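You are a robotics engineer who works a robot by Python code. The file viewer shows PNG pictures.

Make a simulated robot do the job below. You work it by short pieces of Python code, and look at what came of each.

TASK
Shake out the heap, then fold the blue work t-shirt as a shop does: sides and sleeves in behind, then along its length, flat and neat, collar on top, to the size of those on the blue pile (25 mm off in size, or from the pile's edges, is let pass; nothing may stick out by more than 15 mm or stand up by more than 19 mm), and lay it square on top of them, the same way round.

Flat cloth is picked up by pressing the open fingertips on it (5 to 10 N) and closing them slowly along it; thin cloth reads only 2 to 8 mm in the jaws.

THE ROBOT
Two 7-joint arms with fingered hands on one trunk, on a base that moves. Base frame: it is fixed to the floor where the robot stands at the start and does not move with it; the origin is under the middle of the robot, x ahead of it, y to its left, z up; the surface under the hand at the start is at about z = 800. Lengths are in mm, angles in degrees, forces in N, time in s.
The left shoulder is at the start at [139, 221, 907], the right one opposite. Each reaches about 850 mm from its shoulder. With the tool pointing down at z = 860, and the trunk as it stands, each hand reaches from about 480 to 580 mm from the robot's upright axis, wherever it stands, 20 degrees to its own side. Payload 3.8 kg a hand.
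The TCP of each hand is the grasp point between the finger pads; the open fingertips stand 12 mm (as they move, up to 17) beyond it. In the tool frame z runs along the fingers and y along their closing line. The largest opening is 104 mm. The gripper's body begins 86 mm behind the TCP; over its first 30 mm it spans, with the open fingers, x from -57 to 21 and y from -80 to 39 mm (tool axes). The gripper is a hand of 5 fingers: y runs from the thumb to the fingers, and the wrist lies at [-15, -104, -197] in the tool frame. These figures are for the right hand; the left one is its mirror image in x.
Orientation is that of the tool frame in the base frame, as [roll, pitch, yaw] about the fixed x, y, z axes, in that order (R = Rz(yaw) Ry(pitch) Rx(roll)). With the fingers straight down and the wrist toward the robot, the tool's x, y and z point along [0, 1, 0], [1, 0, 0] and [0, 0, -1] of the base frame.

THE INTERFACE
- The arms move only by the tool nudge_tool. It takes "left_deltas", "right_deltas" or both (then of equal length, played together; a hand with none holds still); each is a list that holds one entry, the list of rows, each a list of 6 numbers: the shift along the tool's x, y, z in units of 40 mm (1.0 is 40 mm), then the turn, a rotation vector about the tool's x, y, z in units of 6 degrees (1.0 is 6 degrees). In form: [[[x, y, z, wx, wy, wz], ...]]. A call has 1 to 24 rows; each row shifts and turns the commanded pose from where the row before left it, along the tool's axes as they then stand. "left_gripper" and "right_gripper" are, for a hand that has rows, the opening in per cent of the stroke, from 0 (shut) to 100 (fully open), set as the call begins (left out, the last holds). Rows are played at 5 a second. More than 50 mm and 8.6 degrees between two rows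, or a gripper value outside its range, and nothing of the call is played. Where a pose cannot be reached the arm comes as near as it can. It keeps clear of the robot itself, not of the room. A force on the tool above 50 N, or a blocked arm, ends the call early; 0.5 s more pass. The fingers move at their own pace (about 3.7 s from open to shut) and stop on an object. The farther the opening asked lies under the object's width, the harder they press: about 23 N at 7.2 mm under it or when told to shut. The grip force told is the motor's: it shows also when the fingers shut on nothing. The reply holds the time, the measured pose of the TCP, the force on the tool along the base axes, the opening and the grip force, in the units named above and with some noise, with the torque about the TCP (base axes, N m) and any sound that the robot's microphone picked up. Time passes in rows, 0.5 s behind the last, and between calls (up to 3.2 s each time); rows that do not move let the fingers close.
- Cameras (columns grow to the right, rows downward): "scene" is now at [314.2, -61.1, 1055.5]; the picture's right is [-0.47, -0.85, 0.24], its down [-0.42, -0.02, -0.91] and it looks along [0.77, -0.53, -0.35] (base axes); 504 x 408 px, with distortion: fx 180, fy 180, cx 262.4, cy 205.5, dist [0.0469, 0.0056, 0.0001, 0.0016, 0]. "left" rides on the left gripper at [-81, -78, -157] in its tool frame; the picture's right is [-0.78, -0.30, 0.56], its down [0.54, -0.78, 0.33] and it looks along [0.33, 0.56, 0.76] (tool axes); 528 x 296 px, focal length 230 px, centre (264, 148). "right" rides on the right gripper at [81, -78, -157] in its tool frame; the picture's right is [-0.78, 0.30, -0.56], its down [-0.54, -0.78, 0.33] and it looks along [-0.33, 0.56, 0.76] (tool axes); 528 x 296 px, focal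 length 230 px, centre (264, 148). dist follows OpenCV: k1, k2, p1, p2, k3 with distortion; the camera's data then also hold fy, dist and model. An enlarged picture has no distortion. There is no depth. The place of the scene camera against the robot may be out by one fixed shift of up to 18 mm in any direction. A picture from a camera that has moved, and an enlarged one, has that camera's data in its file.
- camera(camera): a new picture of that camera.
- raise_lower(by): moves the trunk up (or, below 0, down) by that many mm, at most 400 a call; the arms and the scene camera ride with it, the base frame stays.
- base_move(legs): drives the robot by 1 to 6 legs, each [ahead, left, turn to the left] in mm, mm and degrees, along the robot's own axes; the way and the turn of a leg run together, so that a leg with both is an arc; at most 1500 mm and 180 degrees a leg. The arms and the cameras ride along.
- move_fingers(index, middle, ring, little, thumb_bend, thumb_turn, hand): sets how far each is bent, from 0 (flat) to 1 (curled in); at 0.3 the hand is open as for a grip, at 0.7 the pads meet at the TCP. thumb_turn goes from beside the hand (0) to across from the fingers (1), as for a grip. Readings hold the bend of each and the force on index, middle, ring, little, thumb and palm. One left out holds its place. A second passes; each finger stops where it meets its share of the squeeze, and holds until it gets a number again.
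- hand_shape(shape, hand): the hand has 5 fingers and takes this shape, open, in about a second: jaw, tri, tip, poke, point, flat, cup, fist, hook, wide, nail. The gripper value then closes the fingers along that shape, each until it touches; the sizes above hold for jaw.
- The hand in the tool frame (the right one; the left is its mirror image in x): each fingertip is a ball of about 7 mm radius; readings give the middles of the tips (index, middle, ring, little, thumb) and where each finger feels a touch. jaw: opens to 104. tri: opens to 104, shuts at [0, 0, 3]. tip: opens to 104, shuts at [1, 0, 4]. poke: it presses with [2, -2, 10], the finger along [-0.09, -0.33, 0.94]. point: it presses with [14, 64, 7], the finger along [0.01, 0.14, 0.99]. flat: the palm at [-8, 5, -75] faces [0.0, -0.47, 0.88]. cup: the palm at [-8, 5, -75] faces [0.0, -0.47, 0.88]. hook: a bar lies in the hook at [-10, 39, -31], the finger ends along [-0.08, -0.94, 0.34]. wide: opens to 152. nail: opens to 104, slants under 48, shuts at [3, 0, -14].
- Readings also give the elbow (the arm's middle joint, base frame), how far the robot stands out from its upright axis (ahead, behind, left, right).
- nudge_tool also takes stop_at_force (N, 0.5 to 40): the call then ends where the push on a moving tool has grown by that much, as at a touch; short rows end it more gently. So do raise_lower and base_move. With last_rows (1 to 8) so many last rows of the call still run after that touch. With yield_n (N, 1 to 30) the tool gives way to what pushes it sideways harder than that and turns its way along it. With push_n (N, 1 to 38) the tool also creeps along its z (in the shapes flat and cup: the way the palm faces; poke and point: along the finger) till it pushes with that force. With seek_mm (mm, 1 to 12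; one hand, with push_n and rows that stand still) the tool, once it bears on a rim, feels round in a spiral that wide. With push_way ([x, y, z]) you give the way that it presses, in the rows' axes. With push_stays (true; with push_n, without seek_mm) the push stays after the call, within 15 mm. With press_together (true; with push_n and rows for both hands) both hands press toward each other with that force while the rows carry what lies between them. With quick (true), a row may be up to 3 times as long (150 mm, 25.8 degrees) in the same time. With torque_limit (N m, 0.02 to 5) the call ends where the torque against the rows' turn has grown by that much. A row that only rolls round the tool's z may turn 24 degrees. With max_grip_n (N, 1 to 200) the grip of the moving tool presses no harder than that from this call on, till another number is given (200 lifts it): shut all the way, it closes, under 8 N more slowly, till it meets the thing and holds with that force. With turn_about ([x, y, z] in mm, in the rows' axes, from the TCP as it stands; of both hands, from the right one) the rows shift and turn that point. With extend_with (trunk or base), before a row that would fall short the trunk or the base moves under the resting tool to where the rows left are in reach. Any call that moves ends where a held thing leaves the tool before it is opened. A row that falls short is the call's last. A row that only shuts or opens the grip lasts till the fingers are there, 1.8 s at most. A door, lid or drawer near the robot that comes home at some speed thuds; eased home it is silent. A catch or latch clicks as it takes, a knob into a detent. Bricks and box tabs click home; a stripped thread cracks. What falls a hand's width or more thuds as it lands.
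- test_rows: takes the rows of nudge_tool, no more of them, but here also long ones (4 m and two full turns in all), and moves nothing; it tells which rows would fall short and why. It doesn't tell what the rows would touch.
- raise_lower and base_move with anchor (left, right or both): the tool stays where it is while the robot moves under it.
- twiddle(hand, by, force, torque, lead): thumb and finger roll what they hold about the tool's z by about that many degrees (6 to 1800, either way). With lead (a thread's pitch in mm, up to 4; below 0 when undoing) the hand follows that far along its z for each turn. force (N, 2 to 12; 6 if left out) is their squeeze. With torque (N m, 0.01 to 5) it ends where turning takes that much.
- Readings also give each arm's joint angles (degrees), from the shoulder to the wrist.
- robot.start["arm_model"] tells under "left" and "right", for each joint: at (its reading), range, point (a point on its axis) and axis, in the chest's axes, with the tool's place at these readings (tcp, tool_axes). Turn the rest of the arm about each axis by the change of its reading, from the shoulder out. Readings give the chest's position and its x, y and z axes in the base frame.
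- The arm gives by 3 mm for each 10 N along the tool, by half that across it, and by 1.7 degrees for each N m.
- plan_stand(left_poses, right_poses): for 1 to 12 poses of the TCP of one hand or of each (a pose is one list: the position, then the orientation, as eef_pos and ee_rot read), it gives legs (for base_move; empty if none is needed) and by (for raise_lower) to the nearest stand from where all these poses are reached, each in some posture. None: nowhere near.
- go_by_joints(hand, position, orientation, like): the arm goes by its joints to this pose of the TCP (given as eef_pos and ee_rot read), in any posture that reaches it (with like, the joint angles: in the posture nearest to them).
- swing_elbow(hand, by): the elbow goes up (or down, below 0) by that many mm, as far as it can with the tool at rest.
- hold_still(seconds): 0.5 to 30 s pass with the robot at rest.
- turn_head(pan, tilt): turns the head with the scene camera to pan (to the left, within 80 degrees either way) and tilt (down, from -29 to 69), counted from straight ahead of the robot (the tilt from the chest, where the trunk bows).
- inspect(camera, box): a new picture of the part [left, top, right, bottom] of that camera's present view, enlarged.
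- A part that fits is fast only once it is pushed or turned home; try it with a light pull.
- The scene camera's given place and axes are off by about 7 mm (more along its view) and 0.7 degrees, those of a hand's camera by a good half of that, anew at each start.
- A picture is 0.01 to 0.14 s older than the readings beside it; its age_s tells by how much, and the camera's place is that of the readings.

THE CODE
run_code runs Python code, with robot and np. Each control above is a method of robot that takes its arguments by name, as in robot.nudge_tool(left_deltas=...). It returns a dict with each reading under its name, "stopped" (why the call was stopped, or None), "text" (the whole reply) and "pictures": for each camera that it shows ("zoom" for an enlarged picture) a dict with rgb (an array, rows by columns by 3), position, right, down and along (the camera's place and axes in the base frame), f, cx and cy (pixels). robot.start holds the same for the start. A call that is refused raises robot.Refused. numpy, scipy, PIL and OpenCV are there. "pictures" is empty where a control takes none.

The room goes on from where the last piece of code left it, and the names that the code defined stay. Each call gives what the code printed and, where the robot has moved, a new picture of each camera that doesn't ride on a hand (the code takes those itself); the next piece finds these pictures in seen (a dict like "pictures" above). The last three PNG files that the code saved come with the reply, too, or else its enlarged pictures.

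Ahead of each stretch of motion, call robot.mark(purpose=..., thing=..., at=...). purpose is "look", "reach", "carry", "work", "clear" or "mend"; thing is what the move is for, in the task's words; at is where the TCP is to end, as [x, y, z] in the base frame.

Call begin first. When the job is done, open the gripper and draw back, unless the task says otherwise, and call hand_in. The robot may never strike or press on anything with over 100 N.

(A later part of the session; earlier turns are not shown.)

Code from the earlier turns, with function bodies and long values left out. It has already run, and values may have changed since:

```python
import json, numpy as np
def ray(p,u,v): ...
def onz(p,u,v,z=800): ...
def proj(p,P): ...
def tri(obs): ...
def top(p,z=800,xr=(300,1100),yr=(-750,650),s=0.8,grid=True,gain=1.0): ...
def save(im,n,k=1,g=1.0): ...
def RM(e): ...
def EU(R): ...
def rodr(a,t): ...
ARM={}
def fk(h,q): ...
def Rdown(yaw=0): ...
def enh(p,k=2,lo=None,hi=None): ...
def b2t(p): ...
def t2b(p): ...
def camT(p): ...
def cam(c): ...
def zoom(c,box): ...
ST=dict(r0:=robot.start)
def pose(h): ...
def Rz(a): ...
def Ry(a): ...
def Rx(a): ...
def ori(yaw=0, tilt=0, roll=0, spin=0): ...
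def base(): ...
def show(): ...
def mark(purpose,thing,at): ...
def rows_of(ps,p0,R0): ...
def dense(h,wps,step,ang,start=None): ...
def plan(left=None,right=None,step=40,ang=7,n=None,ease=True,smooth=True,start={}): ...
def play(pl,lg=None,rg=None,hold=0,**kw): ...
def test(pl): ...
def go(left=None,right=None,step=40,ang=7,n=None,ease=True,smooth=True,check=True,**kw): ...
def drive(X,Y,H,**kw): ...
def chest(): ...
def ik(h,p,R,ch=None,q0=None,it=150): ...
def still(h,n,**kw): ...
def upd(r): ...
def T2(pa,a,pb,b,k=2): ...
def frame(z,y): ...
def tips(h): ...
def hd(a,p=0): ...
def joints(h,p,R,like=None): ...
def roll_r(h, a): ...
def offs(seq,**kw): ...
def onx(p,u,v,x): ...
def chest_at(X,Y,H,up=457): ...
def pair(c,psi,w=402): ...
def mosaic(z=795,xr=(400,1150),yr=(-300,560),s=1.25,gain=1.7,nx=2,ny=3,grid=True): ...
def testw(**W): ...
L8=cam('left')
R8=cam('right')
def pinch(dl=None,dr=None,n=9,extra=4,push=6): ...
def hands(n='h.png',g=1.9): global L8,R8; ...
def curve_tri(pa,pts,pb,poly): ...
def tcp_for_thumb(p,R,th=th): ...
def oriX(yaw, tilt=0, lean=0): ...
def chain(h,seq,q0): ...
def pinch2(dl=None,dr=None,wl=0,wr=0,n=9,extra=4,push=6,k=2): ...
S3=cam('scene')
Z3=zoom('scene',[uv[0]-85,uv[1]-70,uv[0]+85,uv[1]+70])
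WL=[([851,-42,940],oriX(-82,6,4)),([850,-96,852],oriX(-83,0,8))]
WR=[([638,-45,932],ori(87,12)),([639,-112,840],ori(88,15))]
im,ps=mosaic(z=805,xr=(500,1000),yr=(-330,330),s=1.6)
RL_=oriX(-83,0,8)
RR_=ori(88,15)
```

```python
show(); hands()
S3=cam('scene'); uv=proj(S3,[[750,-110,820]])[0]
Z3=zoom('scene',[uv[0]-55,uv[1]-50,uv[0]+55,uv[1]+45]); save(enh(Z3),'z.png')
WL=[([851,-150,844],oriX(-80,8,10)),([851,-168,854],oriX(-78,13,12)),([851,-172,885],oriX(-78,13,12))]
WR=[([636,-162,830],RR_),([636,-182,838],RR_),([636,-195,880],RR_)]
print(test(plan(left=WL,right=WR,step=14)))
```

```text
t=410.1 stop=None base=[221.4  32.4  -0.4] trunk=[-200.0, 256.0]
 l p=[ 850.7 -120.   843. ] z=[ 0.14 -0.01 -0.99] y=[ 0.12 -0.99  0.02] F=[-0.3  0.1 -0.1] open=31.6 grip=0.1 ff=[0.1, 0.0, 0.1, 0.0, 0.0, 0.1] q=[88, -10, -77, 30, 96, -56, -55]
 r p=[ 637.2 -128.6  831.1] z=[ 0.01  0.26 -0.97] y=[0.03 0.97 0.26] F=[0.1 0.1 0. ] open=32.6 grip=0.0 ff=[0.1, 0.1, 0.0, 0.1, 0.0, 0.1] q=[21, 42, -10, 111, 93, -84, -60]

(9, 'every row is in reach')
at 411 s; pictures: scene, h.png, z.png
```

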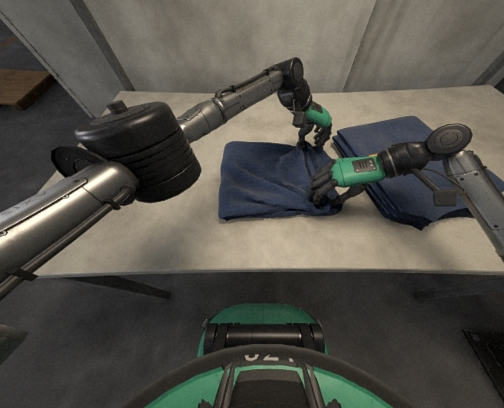

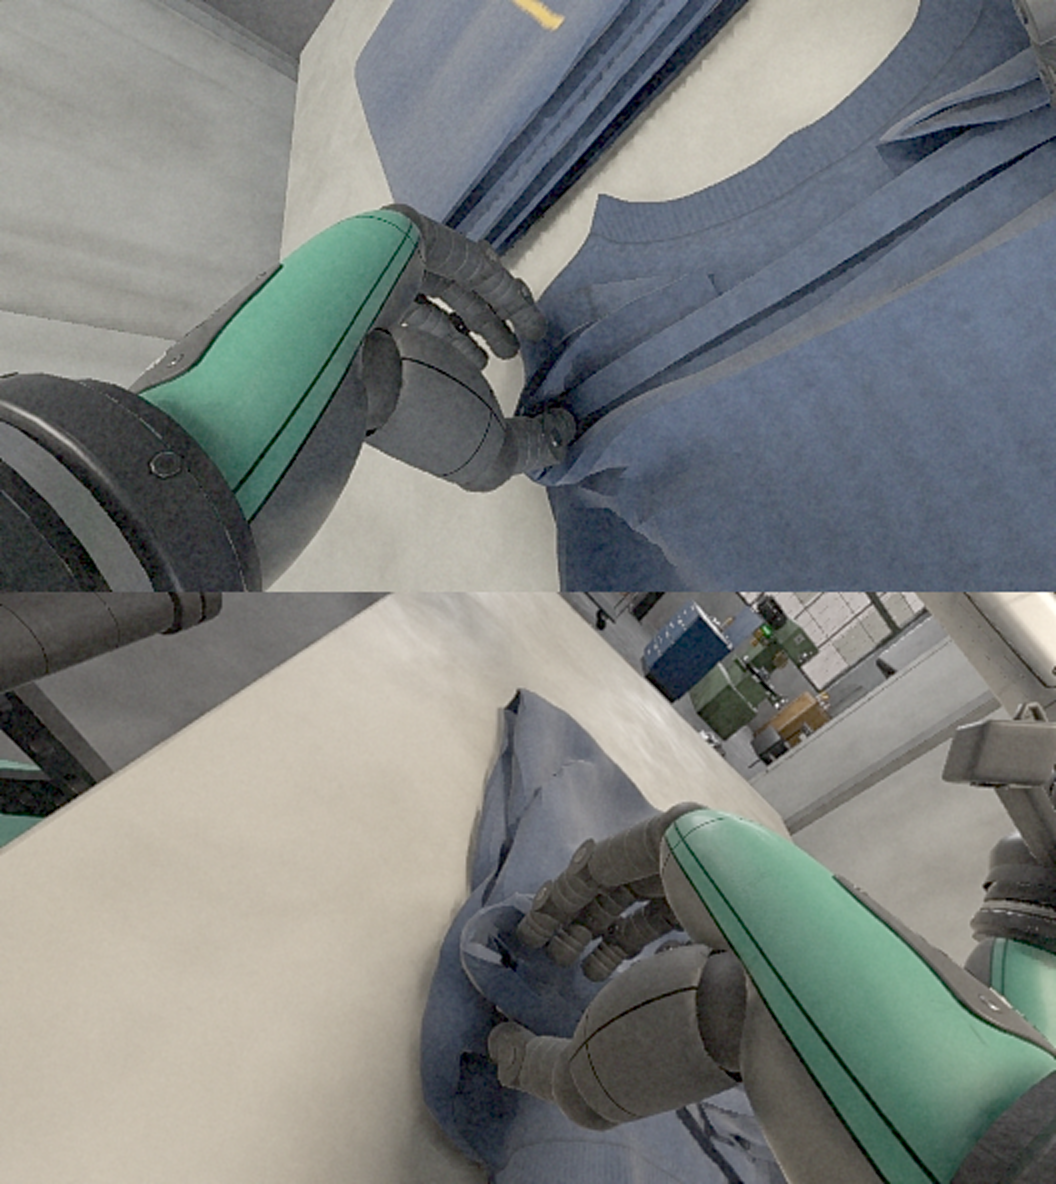

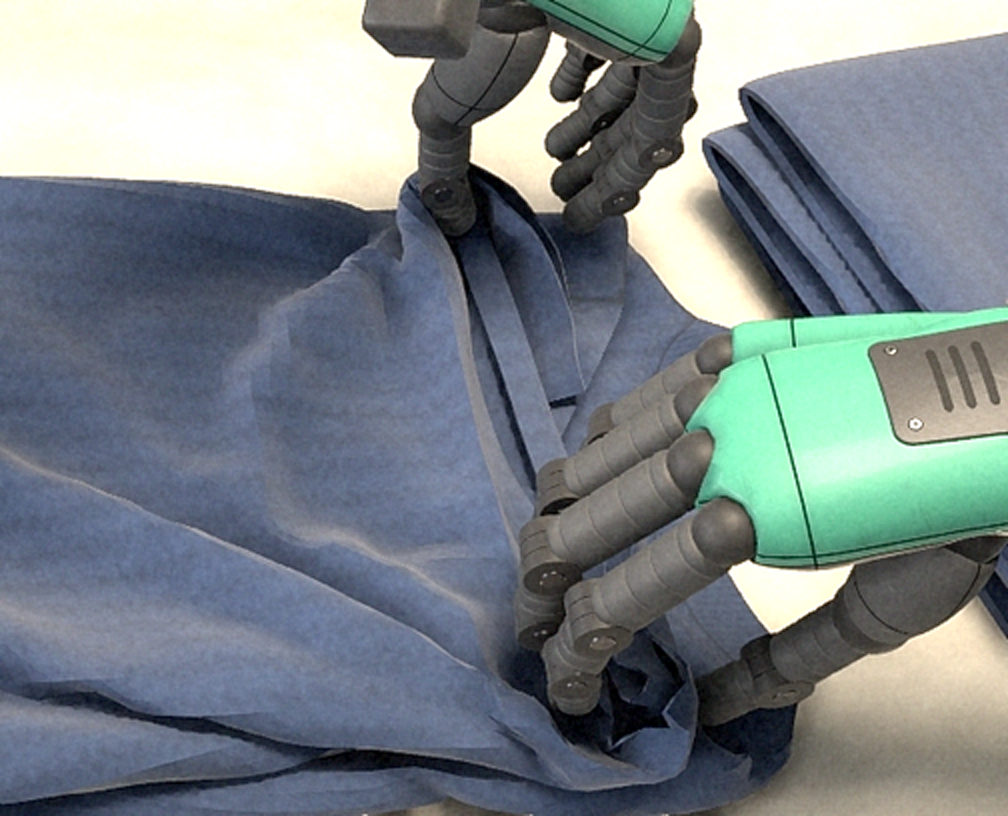

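```python
WR=[([634,-162,829],RR_),([633,-186,834],RR_),([633,-200,880],RR_)]
go(left=WL,right=WR,step=14)
show(); hands()
S3=cam('scene'); uv=proj(S3,[[750,-110,820]])[0]
Z3=zoom('scene',[uv[0]-55,uv[1]-50,uv[0]+55,uv[1]+45]); save(enh(Z3),'z.png')
im,ps=mosaic(z=810,xr=(500,1000),yr=(-330,330),s=1.6); save(im,'m.png')
```

```text
t=412.8 stop=None base=[221.4  32.4  -0.4] trunk=[-200.0, 256.0]
 l p=[ 851.1 -172.4  884.4] z=[ 0.25 -0.22 -0.94] y=[ 0.15 -0.95  0.26] F=[-0.8 -0.2  0.2] open=31.6 grip=0.1 ff=[0.0, 0.0, 0.0, 0.1, 0.1, 0.0] q=[88, -4, -83, 45, 102, -39, -47]
 r p=[ 633.3 -200.   880.4] z=[ 0.01  0.26 -0.97] y=[0.03 0.96 0.26] F=[-0.1  0.2 -0.3] open=31.3 grip=0.1 ff=[0.0, 0.0, 0.1, 0.0, 0.1, 0.1] q=[19, 50, 1, 110, 103, -90, -62]
at 413 s; pictures: scene, h.png, z.png, m.png
```

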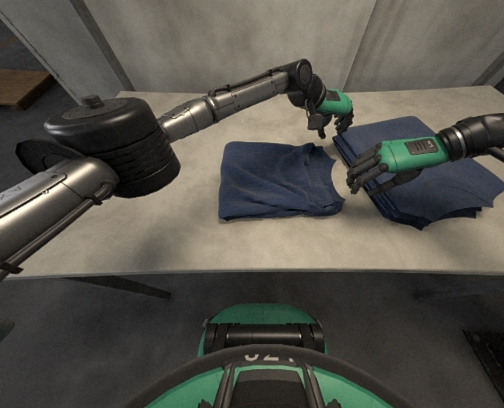

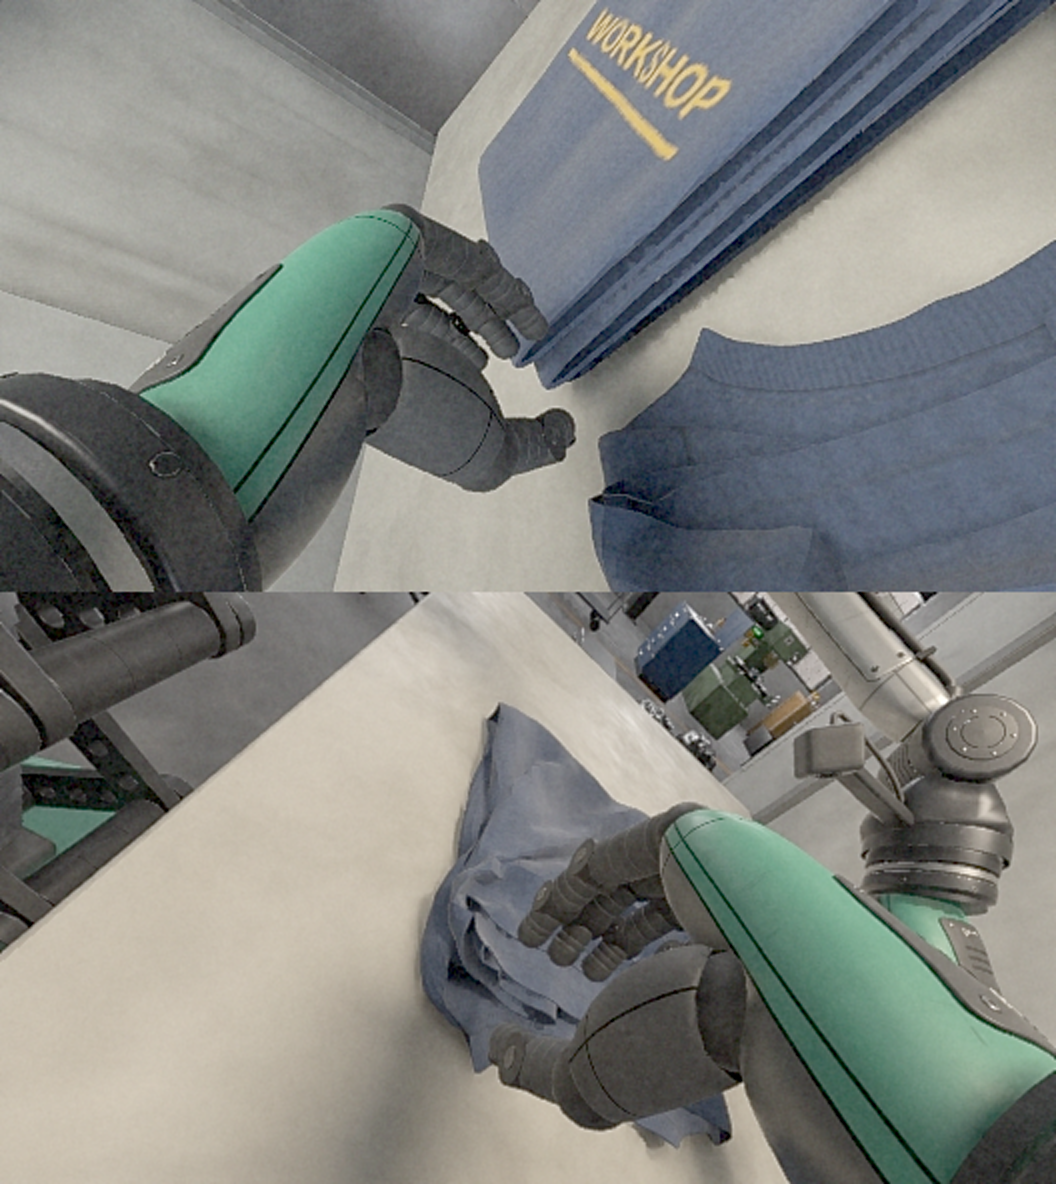

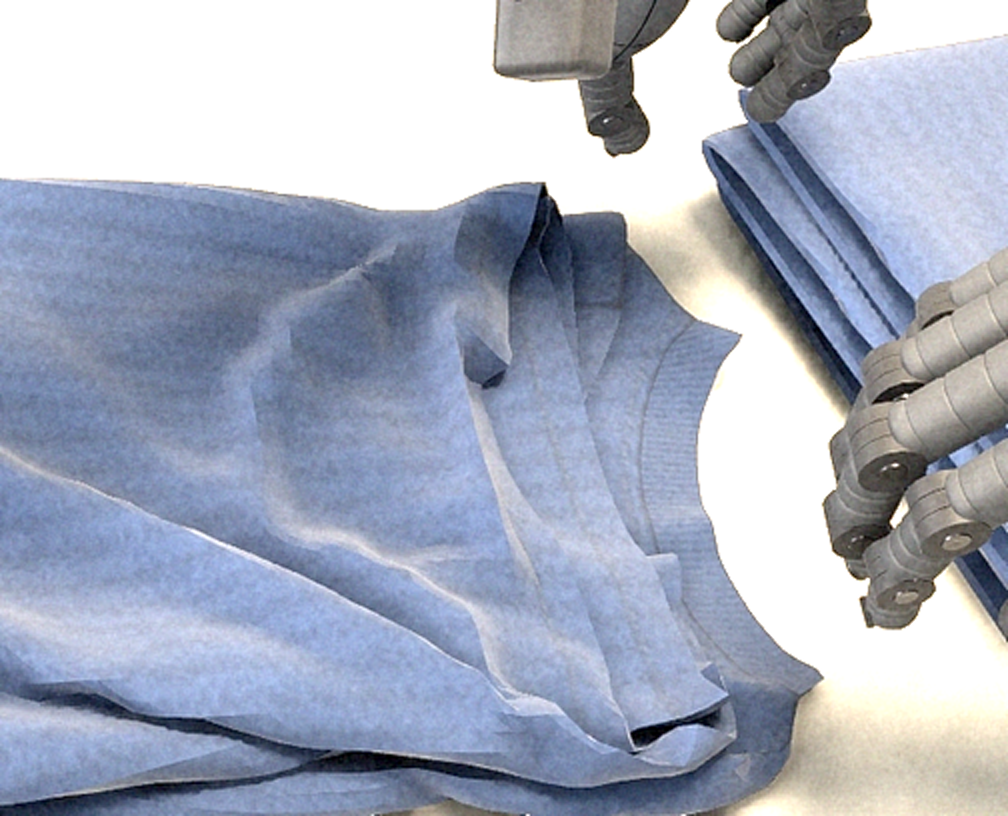

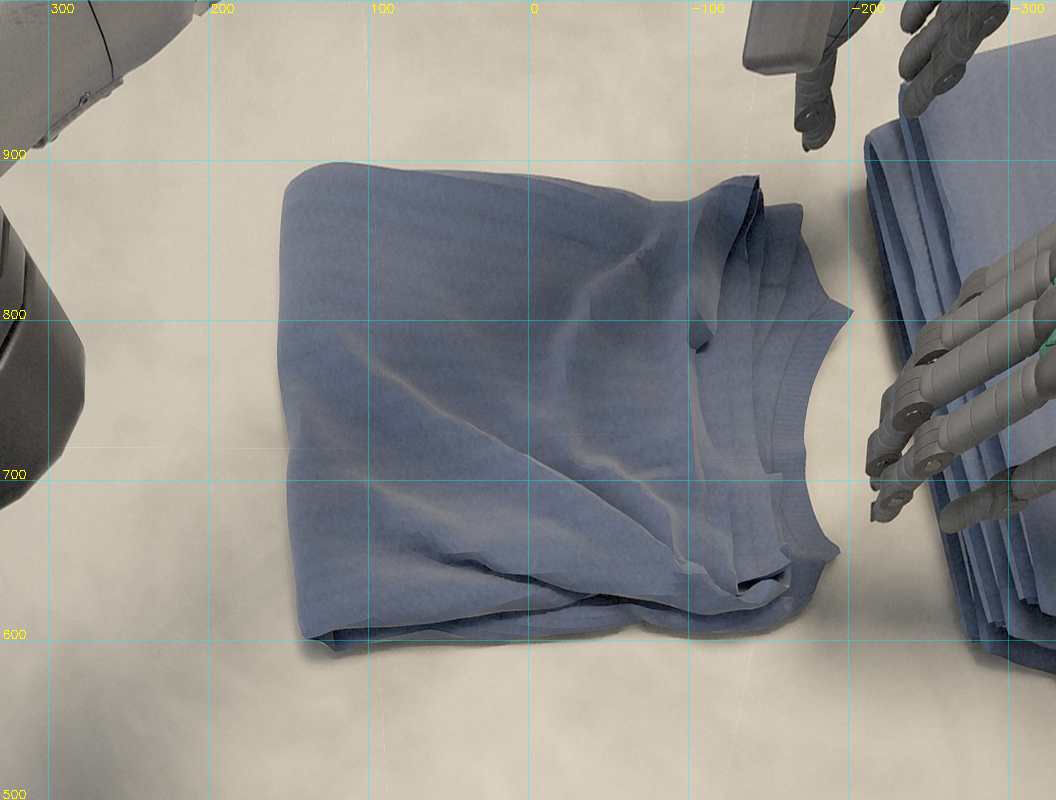

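```python
print('far hem corner',T2(Z3,(543,183),L8,(590,500)),'shoulder',T2(Z3,(622,213),L8,(600,440)),'collar',T2(Z3,(741,335),L8,(705,328)),'kink',T2(Z3,(510,365),L8,(812,527)))
print('near collar',T2(Z3,(822,678),R8,(476,480)))
ZR=zoom('right',[190,110,330,260]); save(enh(ZR),'z.png'); print(ZR['rgb'].shape)
ZR2=zoom('right',[200,40,350,160]); save(enh(ZR2),'z2.png')
uv=proj(S3,[[650,-120,815]])[0]
Z4=zoom('scene',[uv[0]-32,uv[1]-26,uv[0]+32,uv[1]+26]); save(enh(Z4),'z3.png')
```

```text
far hem corner (array([ 895., -147.,  805.]), 1.8) shoulder (array([ 896., -183.,  791.]), 2.1) collar (array([ 804., -204.,  814.]), 3.0) kink (array([ 790., -117.,  811.]), 1.1)
near collar (array([ 666., -204.,  794.]), 0.5)
(296, 528, 3)
at 413 s; pictures: z.png, z2.png, z3.png
```

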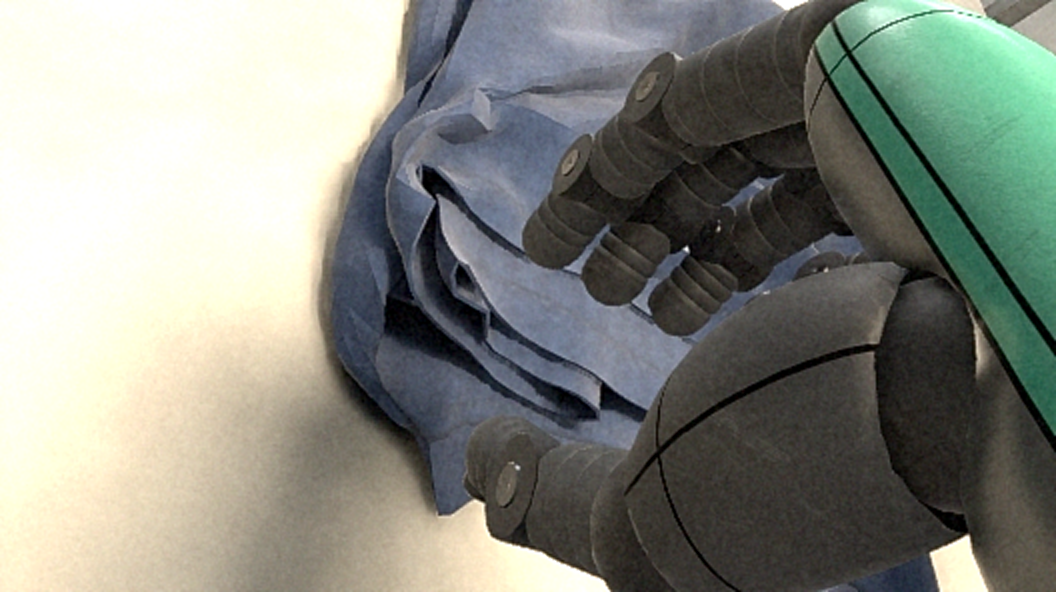

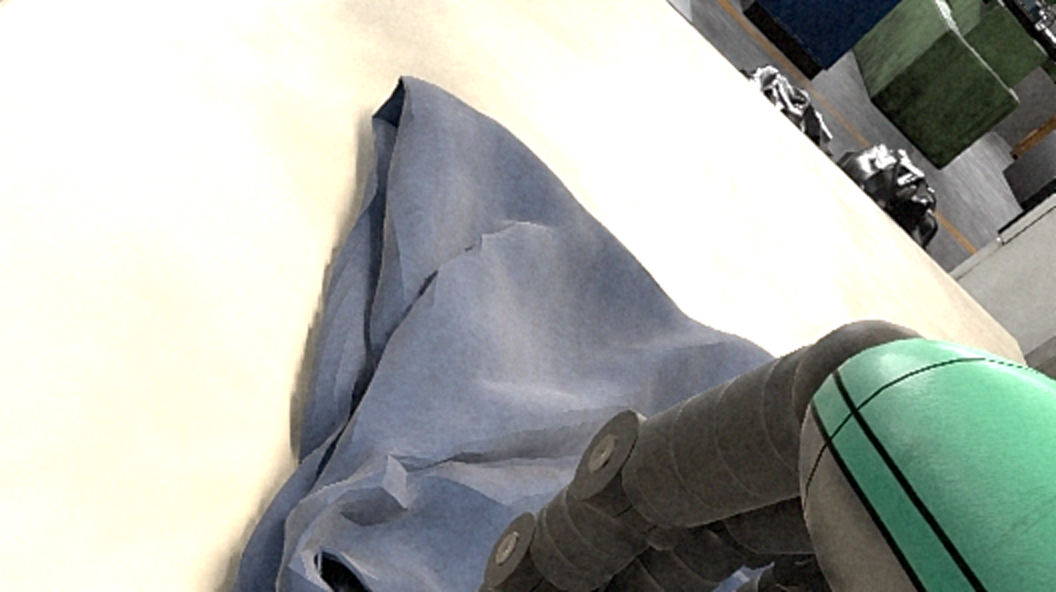

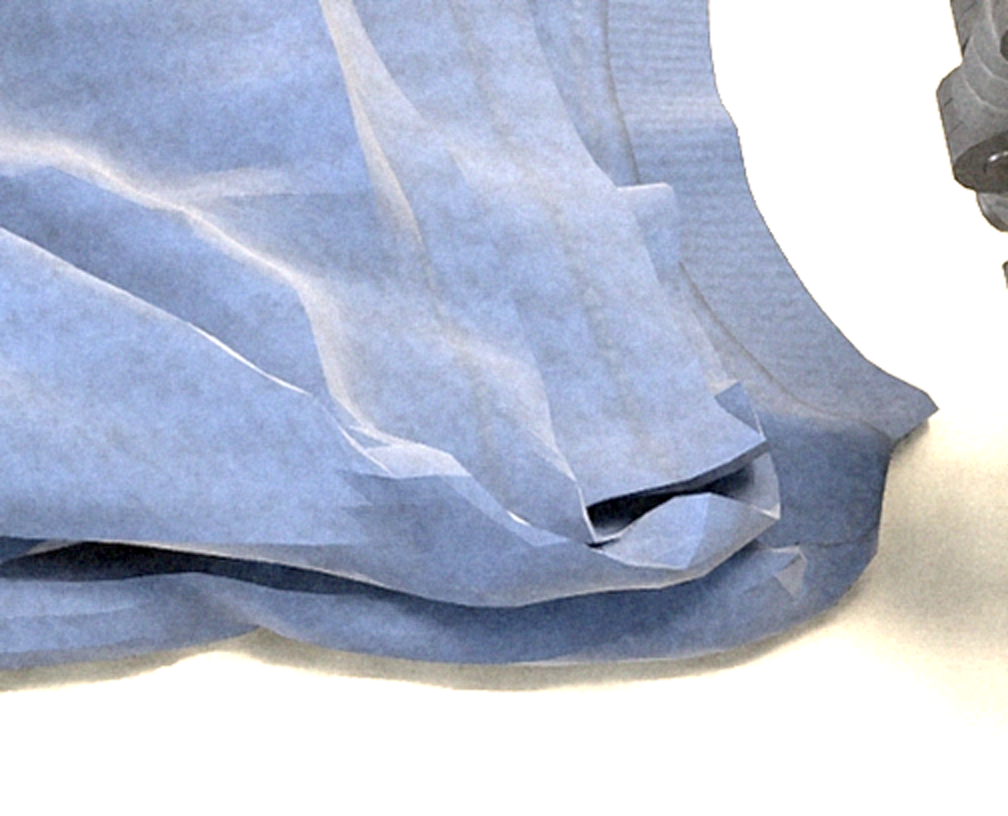

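```python
print(T2(Z4,(590,540),ZR,(436,200)),T2(Z4,(670,185),ZR,(600,382)),T2(Z4,(937,408),ZR,(440,514)),T2(Z4,(385,472),ZR,(476,92)))
print({k:v for k,v in ST.items() if 'stands' in k or 'out' in k})
RLp=oriX(-88,-5,-7); RRp=oriX(-88,-5,9)
pL=np.array([846,-143,818.]);pR=np.array([644,-143,810.])
res=[]
for up in (170,200,260):
  for H in (-25,-35,-45,-55):
    for by in (30,80,130,180,230):
        ch=chest_at(222,by,H,up);o=[]
        for h,p,R,q0 in(('left',pL,RLp,[60,10,-50,60,60,-60,-40]),('right',pR,RRp,[20,20,-10,90,-20,-50,30])):
            q,e,a,P=ik(h,p,R,ch,q0,80);rg=ARM[h]['rng'];m=np.minimum(q-rg[:,0],rg[:,1]-q).min()
            o.append((m if e<1 and a<1 else -e-a,q.round().astype(int).tolist(),P[3].round()))
        res.append((min(o[0][0],o[1][0]),up,H,by,o))
res.sort(key=lambda x:-x[0])
for r in res[:14]: print(round(r[0]),r[1:4],r[4][0][1],r[4][1][1],r[4][1][2])
print()
for r in res:
    if r[1]==200 and r[0]>10: print(round(r[0]),r[1:4],r[4][0][1],r[4][1][1])
```

```text
(array([ 627., -127.,  818.]), 2.9) (array([ 700., -156.,  817.]), 0.8) (array([ 666., -204.,  794.]), 0.3) (array([627., -90., 834.]), 0.0)
{'stands out': [680.0, 390.0, 350.0, 520.0], "right joints allow a turn about the tool's z of": [200.0, -130.0], "left joints allow a turn about the tool's z of": [10.0, -10.0], 'right hand out of reach, approached as far as the arm can': 'row 1', 'left hand out of reach, approached as far as the arm can': 'row 1'}
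15 (260, -45, 180) [72, 15, -40, 23, 71, -65, -49] [43, -8, -52, 74, -9, -97, 93] [270. -93. 964.]
13 (200, -55, 230) [68, 36, -37, 56, 71, -73, -28] [64, -10, -62, 73, 8, -100, 94] [274. -98. 947.]
13 (260, -45, 130) [61, 29, -40, 48, 73, -68, -41] [42, -10, -57, 75, -9, -100, 98] [ 276. -128.  963.]
11 (260, -55, 230) [68, 25, -37, 30, 71, -65, -43] [57, -12, -65, 58, 7, -87, 95] [ 265.  -65. 1015.]
11 (200, -55, 180) [60, 46, -34, 69, 76, -73, -26] [63, -12, -67, 75, 9, -104, 100] [ 281. -136.  946.]
10 (200, -45, 230) [80, 16, -42, 33, 69, -71, -38] [48, -7, -42, 85, -13, -105, 82] [286. -66. 893.]
10 (260, -35, 80) [65, 20, -43, 41, 73, -70, -47] [30, -12, -47, 84, -24, -105, 96] [ 284. -136.  933.]
10 (170, -55, 230) [71, 40, -37, 63, 73, -76, -24] [68, -9, -62, 78, 10, -105, 94] [ 283. -115.  920.]
9 (260, -45, 80) [54, 38, -38, 60, 76, -69, -39] [43, -14, -63, 74, -8, -103, 104] [ 285. -163.  966.]
9 (260, -55, 180) [56, 37, -36, 51, 73, -67, -37] [55, -14, -69, 62, 7, -91, 100] [ 268. -102. 1009.]
7 (200, -55, 130) [52, 54, -30, 78, 80, -73, -26] [63, -16, -72, 76, 11, -107, 105] [ 292. -171.  948.]
7 (260, -25, 30) [71, 9, -47, 28, 75, -70, -56] [22, -14, -40, 90, -36, -108, 95] [ 291. -147.  920.]
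7 (260, -35, 30) [59, 30, -42, 54, 76, -71, -45] [31, -15, -53, 81, -23, -108, 102] [ 294. -172.  939.]
7 (200, -45, 180) [71, 28, -41, 54, 71, -74, -32] [46, -11, -47, 87, -15, -108, 86] [290. -96. 889.]

13 (200, -55, 230) [68, 36, -37, 56, 71, -73, -28] [64, -10, -62, 73, 8, -100, 94]
11 (200, -55, 180) [60, 46, -34, 69, 76, -73, -26] [63, -12, -67, 75, 9, -104, 100]
10 (200, -45, 230) [80, 16, -42, 33, 69, -71, -38] [48, -7, -42, 85, -13, -105, 82]
at 413 s; pictures: none, as the robot has not moved
```

```python
res=[]
RLp=oriX(-86,-4,-5); RRp=oriX(-80,-5,6)
for bx in (225,255):
 for up in (230,280,330):
  for H in (-35,-45,-55):
    for by in (80,130,180,230):
        ch=chest_at(bx,by,H,up);o=[]
        for h,p,R,q0 in(('left',pL,RLp,[60,10,-50,60,60,-60,-40]),('right',pR,RRp,[40,-5,-50,70,-10,-90,90])):
            q,e,a,P=ik(h,p,R,ch,q0,60);rg=ARM[h]['rng'];m=np.minimum(q-rg[:,0],rg[:,1]-q).min()
            o.append((m if e<1 and a<1 else -e-a,q.round().astype(int).tolist(),P[3].round()))
        res.append((min(o[0][0],o[1][0]),bx,up,H,by,o))
res.sort(key=lambda x:-x[0])
for r in res[:12]: print(round(r[0]),r[1:5],r[5][0][1],r[5][1][1],r[5][1][2])
print()
for r in [r for r in res if r[1]==225][:8]: print(round(r[0]),r[1:5],r[5][0][1],r[5][1][1])
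ZB=zoom('right',[0,0,150,170]); save(ZB,'z.png',2,2.2)
ZS=zoom('scene',[170,280,360,408]); save(ZS,'z2.png',2,2.2)
print(chest())
```

```text
20 (255, 280, -45, 180) [60, 21, -42, 43, 67, -62, -37] [39, -1, -55, 80, -5, -95, 88] [ 269. -107.  975.]
19 (255, 330, -35, 80) [55, 16, -44, 38, 71, -59, -49] [27, -2, -55, 81, -15, -96, 98] [ 281. -164. 1000.]
18 (255, 330, -45, 130) [51, 24, -41, 44, 70, -58, -42] [36, -5, -61, 72, -7, -90, 95] [ 271. -128. 1023.]
18 (225, 280, -45, 180) [69, 14, -40, 20, 70, -60, -50] [45, -4, -58, 71, -1, -91, 90] [ 267. -109.  997.]
18 (255, 230, -55, 230) [59, 36, -37, 63, 66, -67, -22] [54, -5, -60, 78, 4, -96, 84] [270. -87. 953.]
17 (255, 280, -45, 130) [52, 31, -40, 59, 69, -63, -33] [37, -4, -59, 81, -8, -98, 91] [ 275. -136.  970.]
17 (225, 230, -45, 230) [77, 13, -41, 27, 66, -65, -41] [51, -1, -51, 80, -1, -98, 83] [273. -93. 941.]
16 (255, 280, -55, 230) [57, 28, -38, 46, 67, -60, -32] [50, -7, -63, 66, 4, -85, 86] [ 264.  -64. 1012.]
15 (225, 280, -45, 130) [57, 27, -39, 47, 71, -64, -41] [44, -8, -62, 72, -2, -95, 95] [ 274. -141.  994.]
15 (255, 230, -55, 180) [51, 45, -34, 75, 70, -67, -20] [52, -8, -64, 81, 2, -100, 88] [ 276. -120.  946.]
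14 (255, 330, -45, 80) [44, 34, -39, 58, 73, -59, -39] [34, -9, -65, 72, -8, -93, 99] [ 278. -157. 1021.]
14 (255, 280, -55, 180) [48, 38, -36, 61, 69, -61, -28] [47, -9, -66, 70, 2, -90, 90] [ 266.  -98. 1003.]

18 (225, 280, -45, 180) [69, 14, -40, 20, 70, -60, -50] [45, -4, -58, 71, -1, -91, 90]
17 (225, 230, -45, 230) [77, 13, -41, 27, 66, -65, -41] [51, -1, -51, 80, -1, -98, 83]
15 (225, 280, -45, 130) [57, 27, -39, 47, 71, -64, -41] [44, -8, -62, 72, -2, -95, 95]
14 (225, 230, -55, 230) [63, 33, -36, 53, 68, -67, -29] [60, -9, -64, 68, 9, -92, 87]
14 (225, 330, -45, 130) [60, 18, -39, 23, 73, -57, -55] [42, -9, -65, 61, -2, -86, 98]
13 (225, 230, -45, 180) [66, 26, -40, 51, 68, -69, -33] [49, -4, -55, 82, -3, -102, 87]
13 (225, 280, -35, 80) [61, 19, -43, 40, 71, -65, -47] [35, -5, -54, 81, -12, -102, 96]
12 (225, 280, -45, 80) [50, 37, -37, 59, 74, -65, -39] [44, -11, -67, 71, -2, -98, 100]
(array([ 239.08586764,   31.45231141, 1126.        ]), array([[ 0.98510001,  0.00351449,  0.17210648],
       [-0.00347196,  1.00002711, -0.00070608],
       [-0.1722    ,  0.0001    ,  0.9851    ]]))
at 413 s; pictures: z.png, z2.png
```

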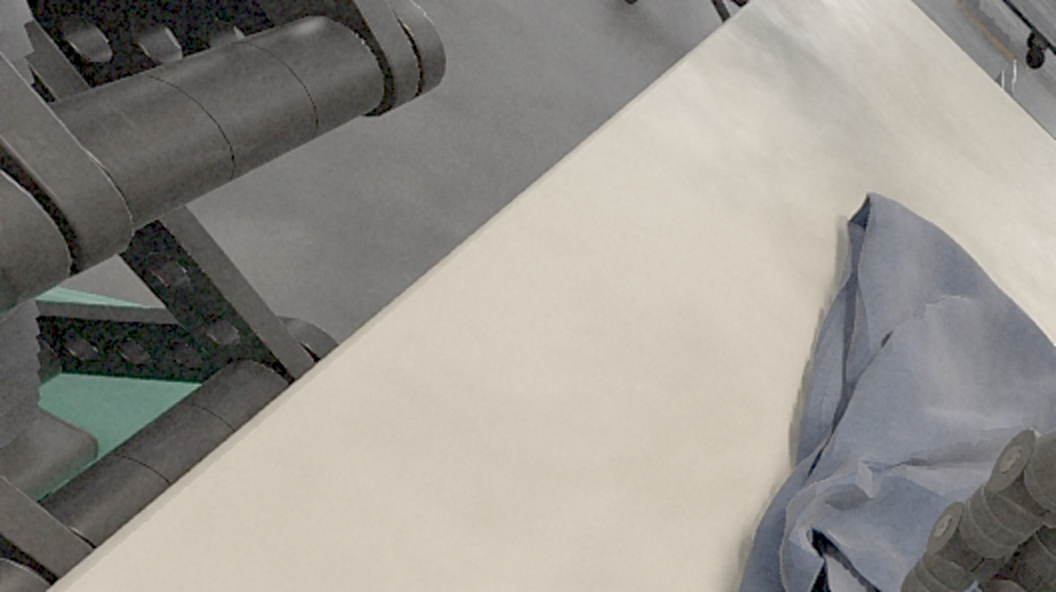

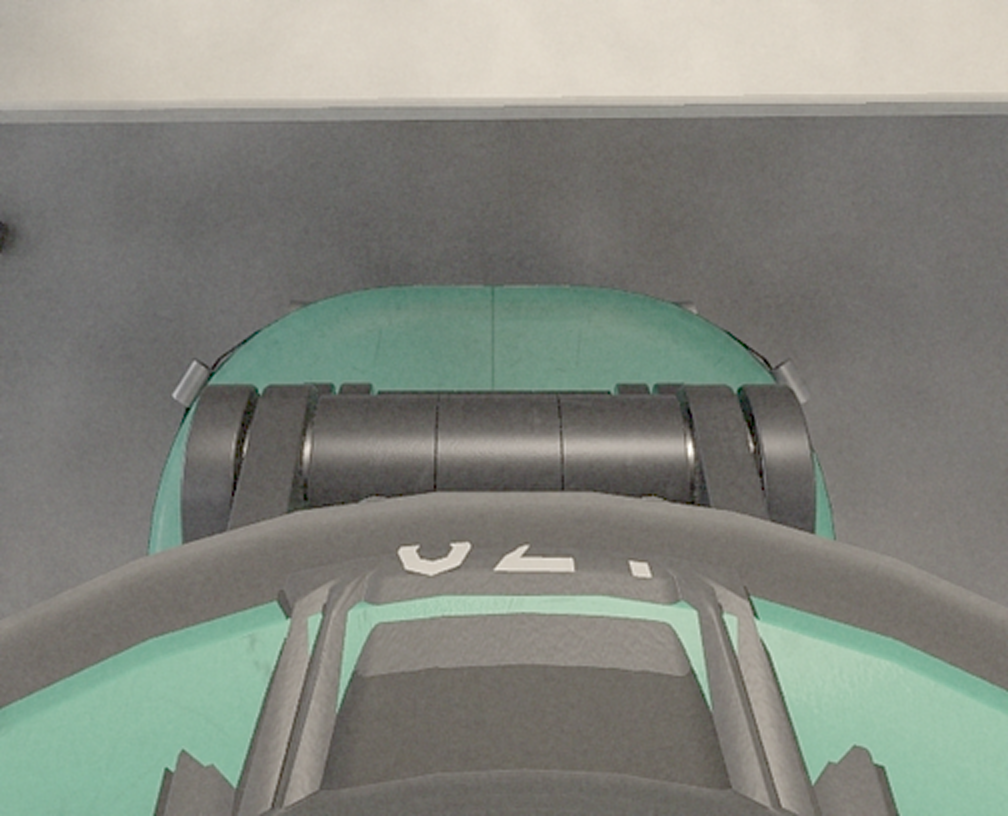

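```python
print(T2(ZS,(190,400),ZB,(440,60)),T2(ZS,(312,400),ZB,(383,85)),T2(ZS,(437,396),ZB,(316,110)),T2(ZS,(562,396),ZB,(233,160)),T2(ZS,(688,400),ZB,(131,215)))
print(base())
```

```text
(array([372., 159., 713.]), 3.2) (array([371., 106., 714.]), 3.5) (array([372.,  52., 720.]), 4.1) (array([372.,  -1., 716.]), 3.4) (array([372., -55., 715.]), 2.0)
[221.39805637  32.44796814  -0.4       ]
at 413 s; pictures: none, as the robot has not moved
```

```python
mark('reach','folded t-shirt, shoulder corners',[644,-143,810])
upd(robot.raise_lower(by=70)); show()
drive(243,168,-45,anchor='left'); show()
```

```text
t=414.2 stop=None base=[221.3  32.4  -0.4] trunk=[-270.0, 186.0]
 l p=[ 850.1 -172.1  953.1] z=[ 0.24 -0.21 -0.95] y=[ 0.15 -0.95  0.26] F=[-0.1 -0.1  0.5] open=31.6 grip=0.1 ff=[0.0, 0.0, 0.1, 0.0, 0.0, 0.0] q=[74, -18, -38, 28, 65, -52, -61]
 r p=[ 633.3 -199.8  948.9] z=[ 0.01  0.26 -0.97] y=[0.04 0.96 0.26] F=[ 0.3  0.2 -0.3] open=31.3 grip=0.0 ff=[0.0, 0.0, 0.0, 0.0, 0.0, 0.1] q=[20, 46, -3, 104, 100, -92, -64]

t=421.0 stop=None base=[238.3 168.2 -45. ] trunk=[-270.0, 186.0]
 l p=[ 850.5 -171.9  954.4] z=[ 0.25 -0.21 -0.94] y=[ 0.15 -0.95  0.26] F=[-0.4  0.4 -0.6] open=31.6 grip=0.1 ff=[0.1, 0.0, 0.0, 0.1, 0.0, 0.0] q=[48, 30, -28, 83, 45, -57, -17]
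 r p=[ 372.7 -288.3  949.6] z=[ 0.19  0.18 -0.97] y=[0.7  0.66 0.26] F=[ 0.1 -0.1 -0.5] open=31.3 grip=0.0 ff=[0.0, 0.1, 0.0, 0.1, 0.0, 0.0] q=[20, 46, -3, 104, 100, -92, -64]
at 421 s; pictures: scene
```

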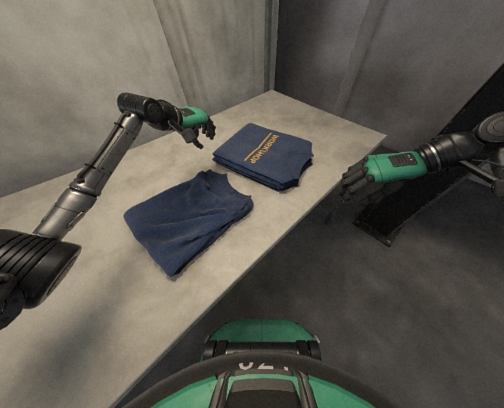

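```python
S5=cam('scene')
uv=proj(S5,[[745,-20,810]])[0]
Z5=zoom('scene',[uv[0]-75,uv[1]-52,uv[0]+70,uv[1]+70]); save(enh(Z5),'z.png')
uv=proj(S5,[[780,-385,835]])[0]
Z6=zoom('scene',[uv[0]-58,uv[1]-45,uv[0]+58,uv[1]+48]); save(enh(Z6),'z2.png')
im=top([S5,Z5],z=810,xr=(500,1000),yr=(-330,330),s=1.6,gain=1.7); save(im,'m.png')
RLp=oriX(-86,-4,-6); RRp=oriX(-82,-5,7)
WL=[([848,-155,920],oriX(-82,4,2)),([846,-143,865],RLp)]
WR=[([540,-235,945],ori(-25,8)),([644,-143,860],RRp)]
print(test(plan(left=WL,right=WR)))
print(testw(left=WL+[(pL,RLp),(pL+[0,38,0],RLp)],right=WR+[(pR,RRp),(pR+[0,38,0],RRp)]))
```

```text
(20, 'every row is in reach')
every row is in reach
at 421 s; pictures: scene, z.png, z2.png, m.png
```

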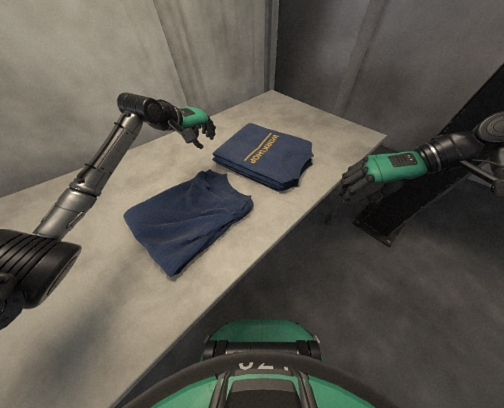

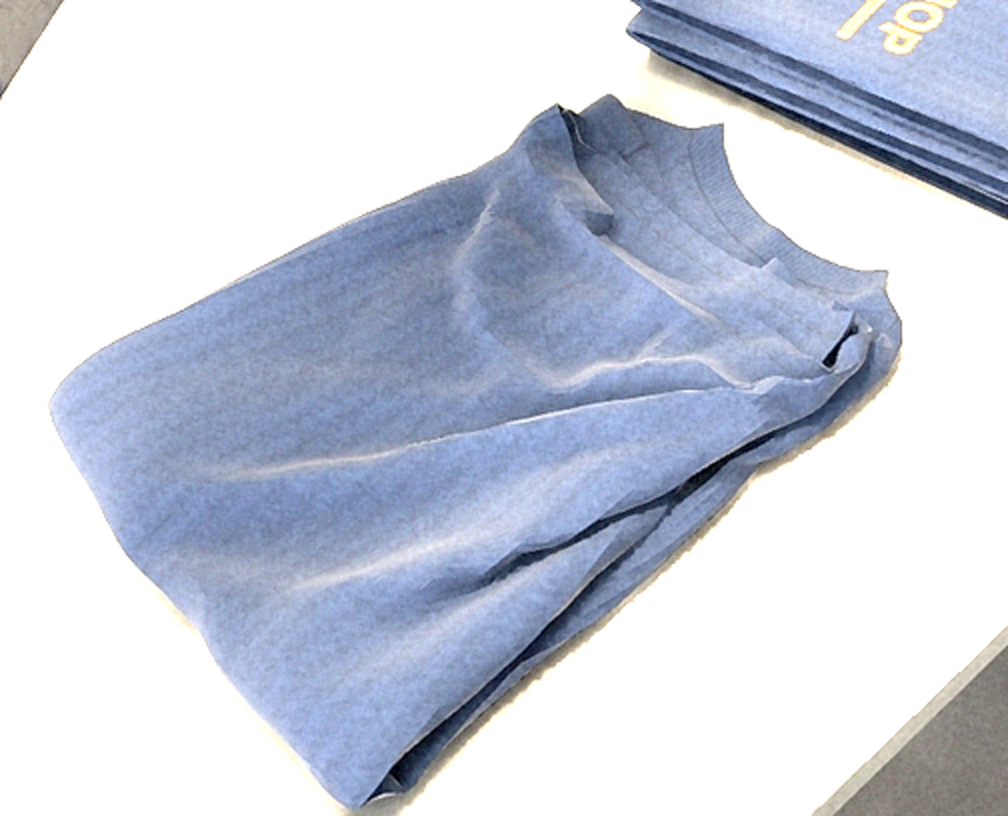

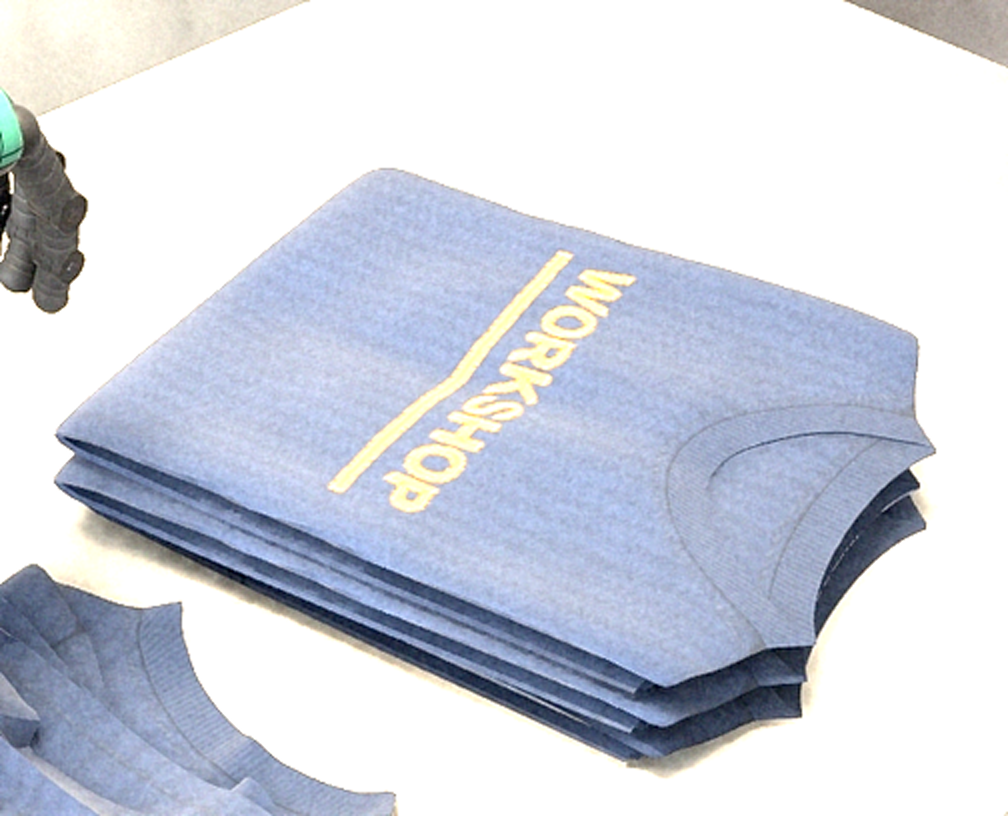

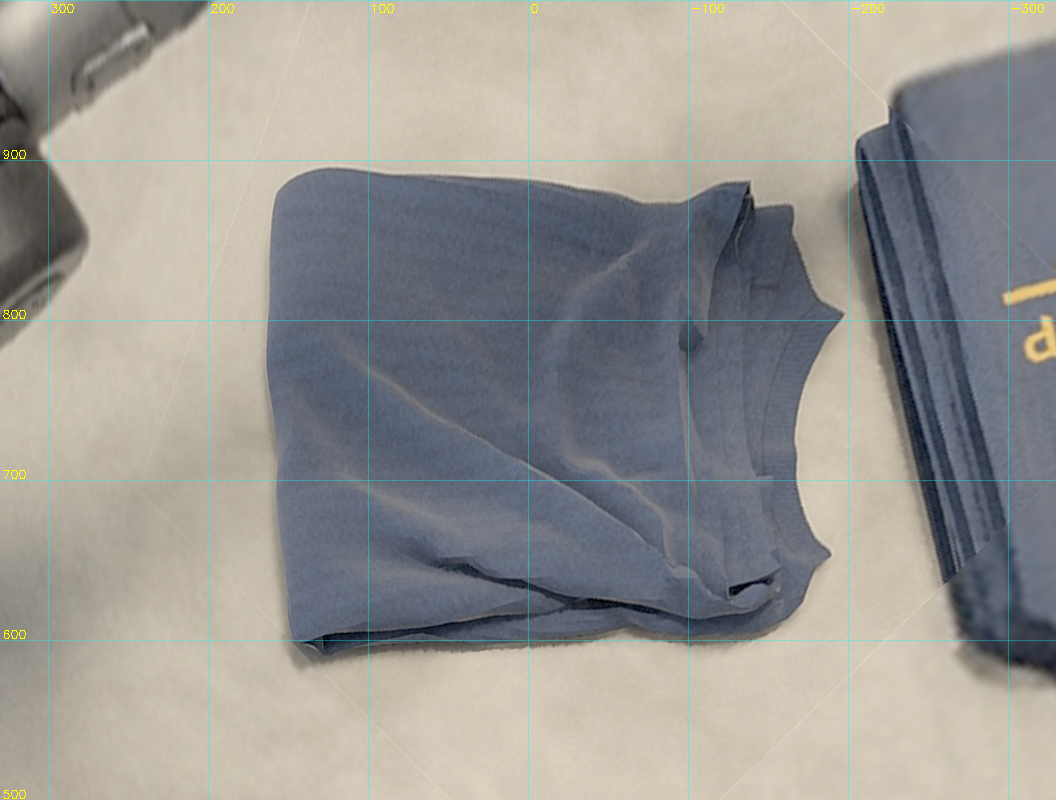

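```python
go(left=WL,right=WR,lg=74,rg=74)
show(); print(tips('left').round(),tips('right').round()); hands()
S3=cam('scene'); uv=proj(S3,[[740,-140,850]])[0]
Z3=zoom('scene',[uv[0]-70,uv[1]-65,uv[0]+70,uv[1]+48]); save(enh(Z3),'z.png')
```

```text
t=425.9 stop=None base=[238.3 168.2 -44.9] trunk=[-270.0, 186.0]
 l p=[ 846.3 -142.9  865.3] z=[-0.11  0.07 -0.99] y=[ 0.06 -1.   -0.07] F=[-0.8  0.2  0. ] open=77.5 grip=0.1 ff=[0.0, 0.0, 0.0, 0.0, 0.0, 0.0] q=[60, 22, -31, 50, 60, -72, -35]
 r p=[ 644.8 -143.1  859.6] z=[ 0.11  0.08 -0.99] y=[ 0.15 -0.99 -0.07] F=[ 0.  -0.1  0.2] open=78.5 grip=0.1 ff=[0.0, 0.0, 0.0, 0.0, 0.0, 0.0] q=[43, -4, -53, 83, -6, -103, 88]

[[ 843. -188.  859.]
 [ 860. -187.  857.]
 [ 876. -187.  858.]
 [ 893. -188.  871.]
 [ 843.  -96.  866.]] [[ 658. -186.  854.]
 [ 641. -189.  851.]
 [ 624. -192.  853.]
 [ 609. -195.  865.]
 [ 638.  -97.  860.]]
at 426 s; pictures: scene, h.png, z.png
```

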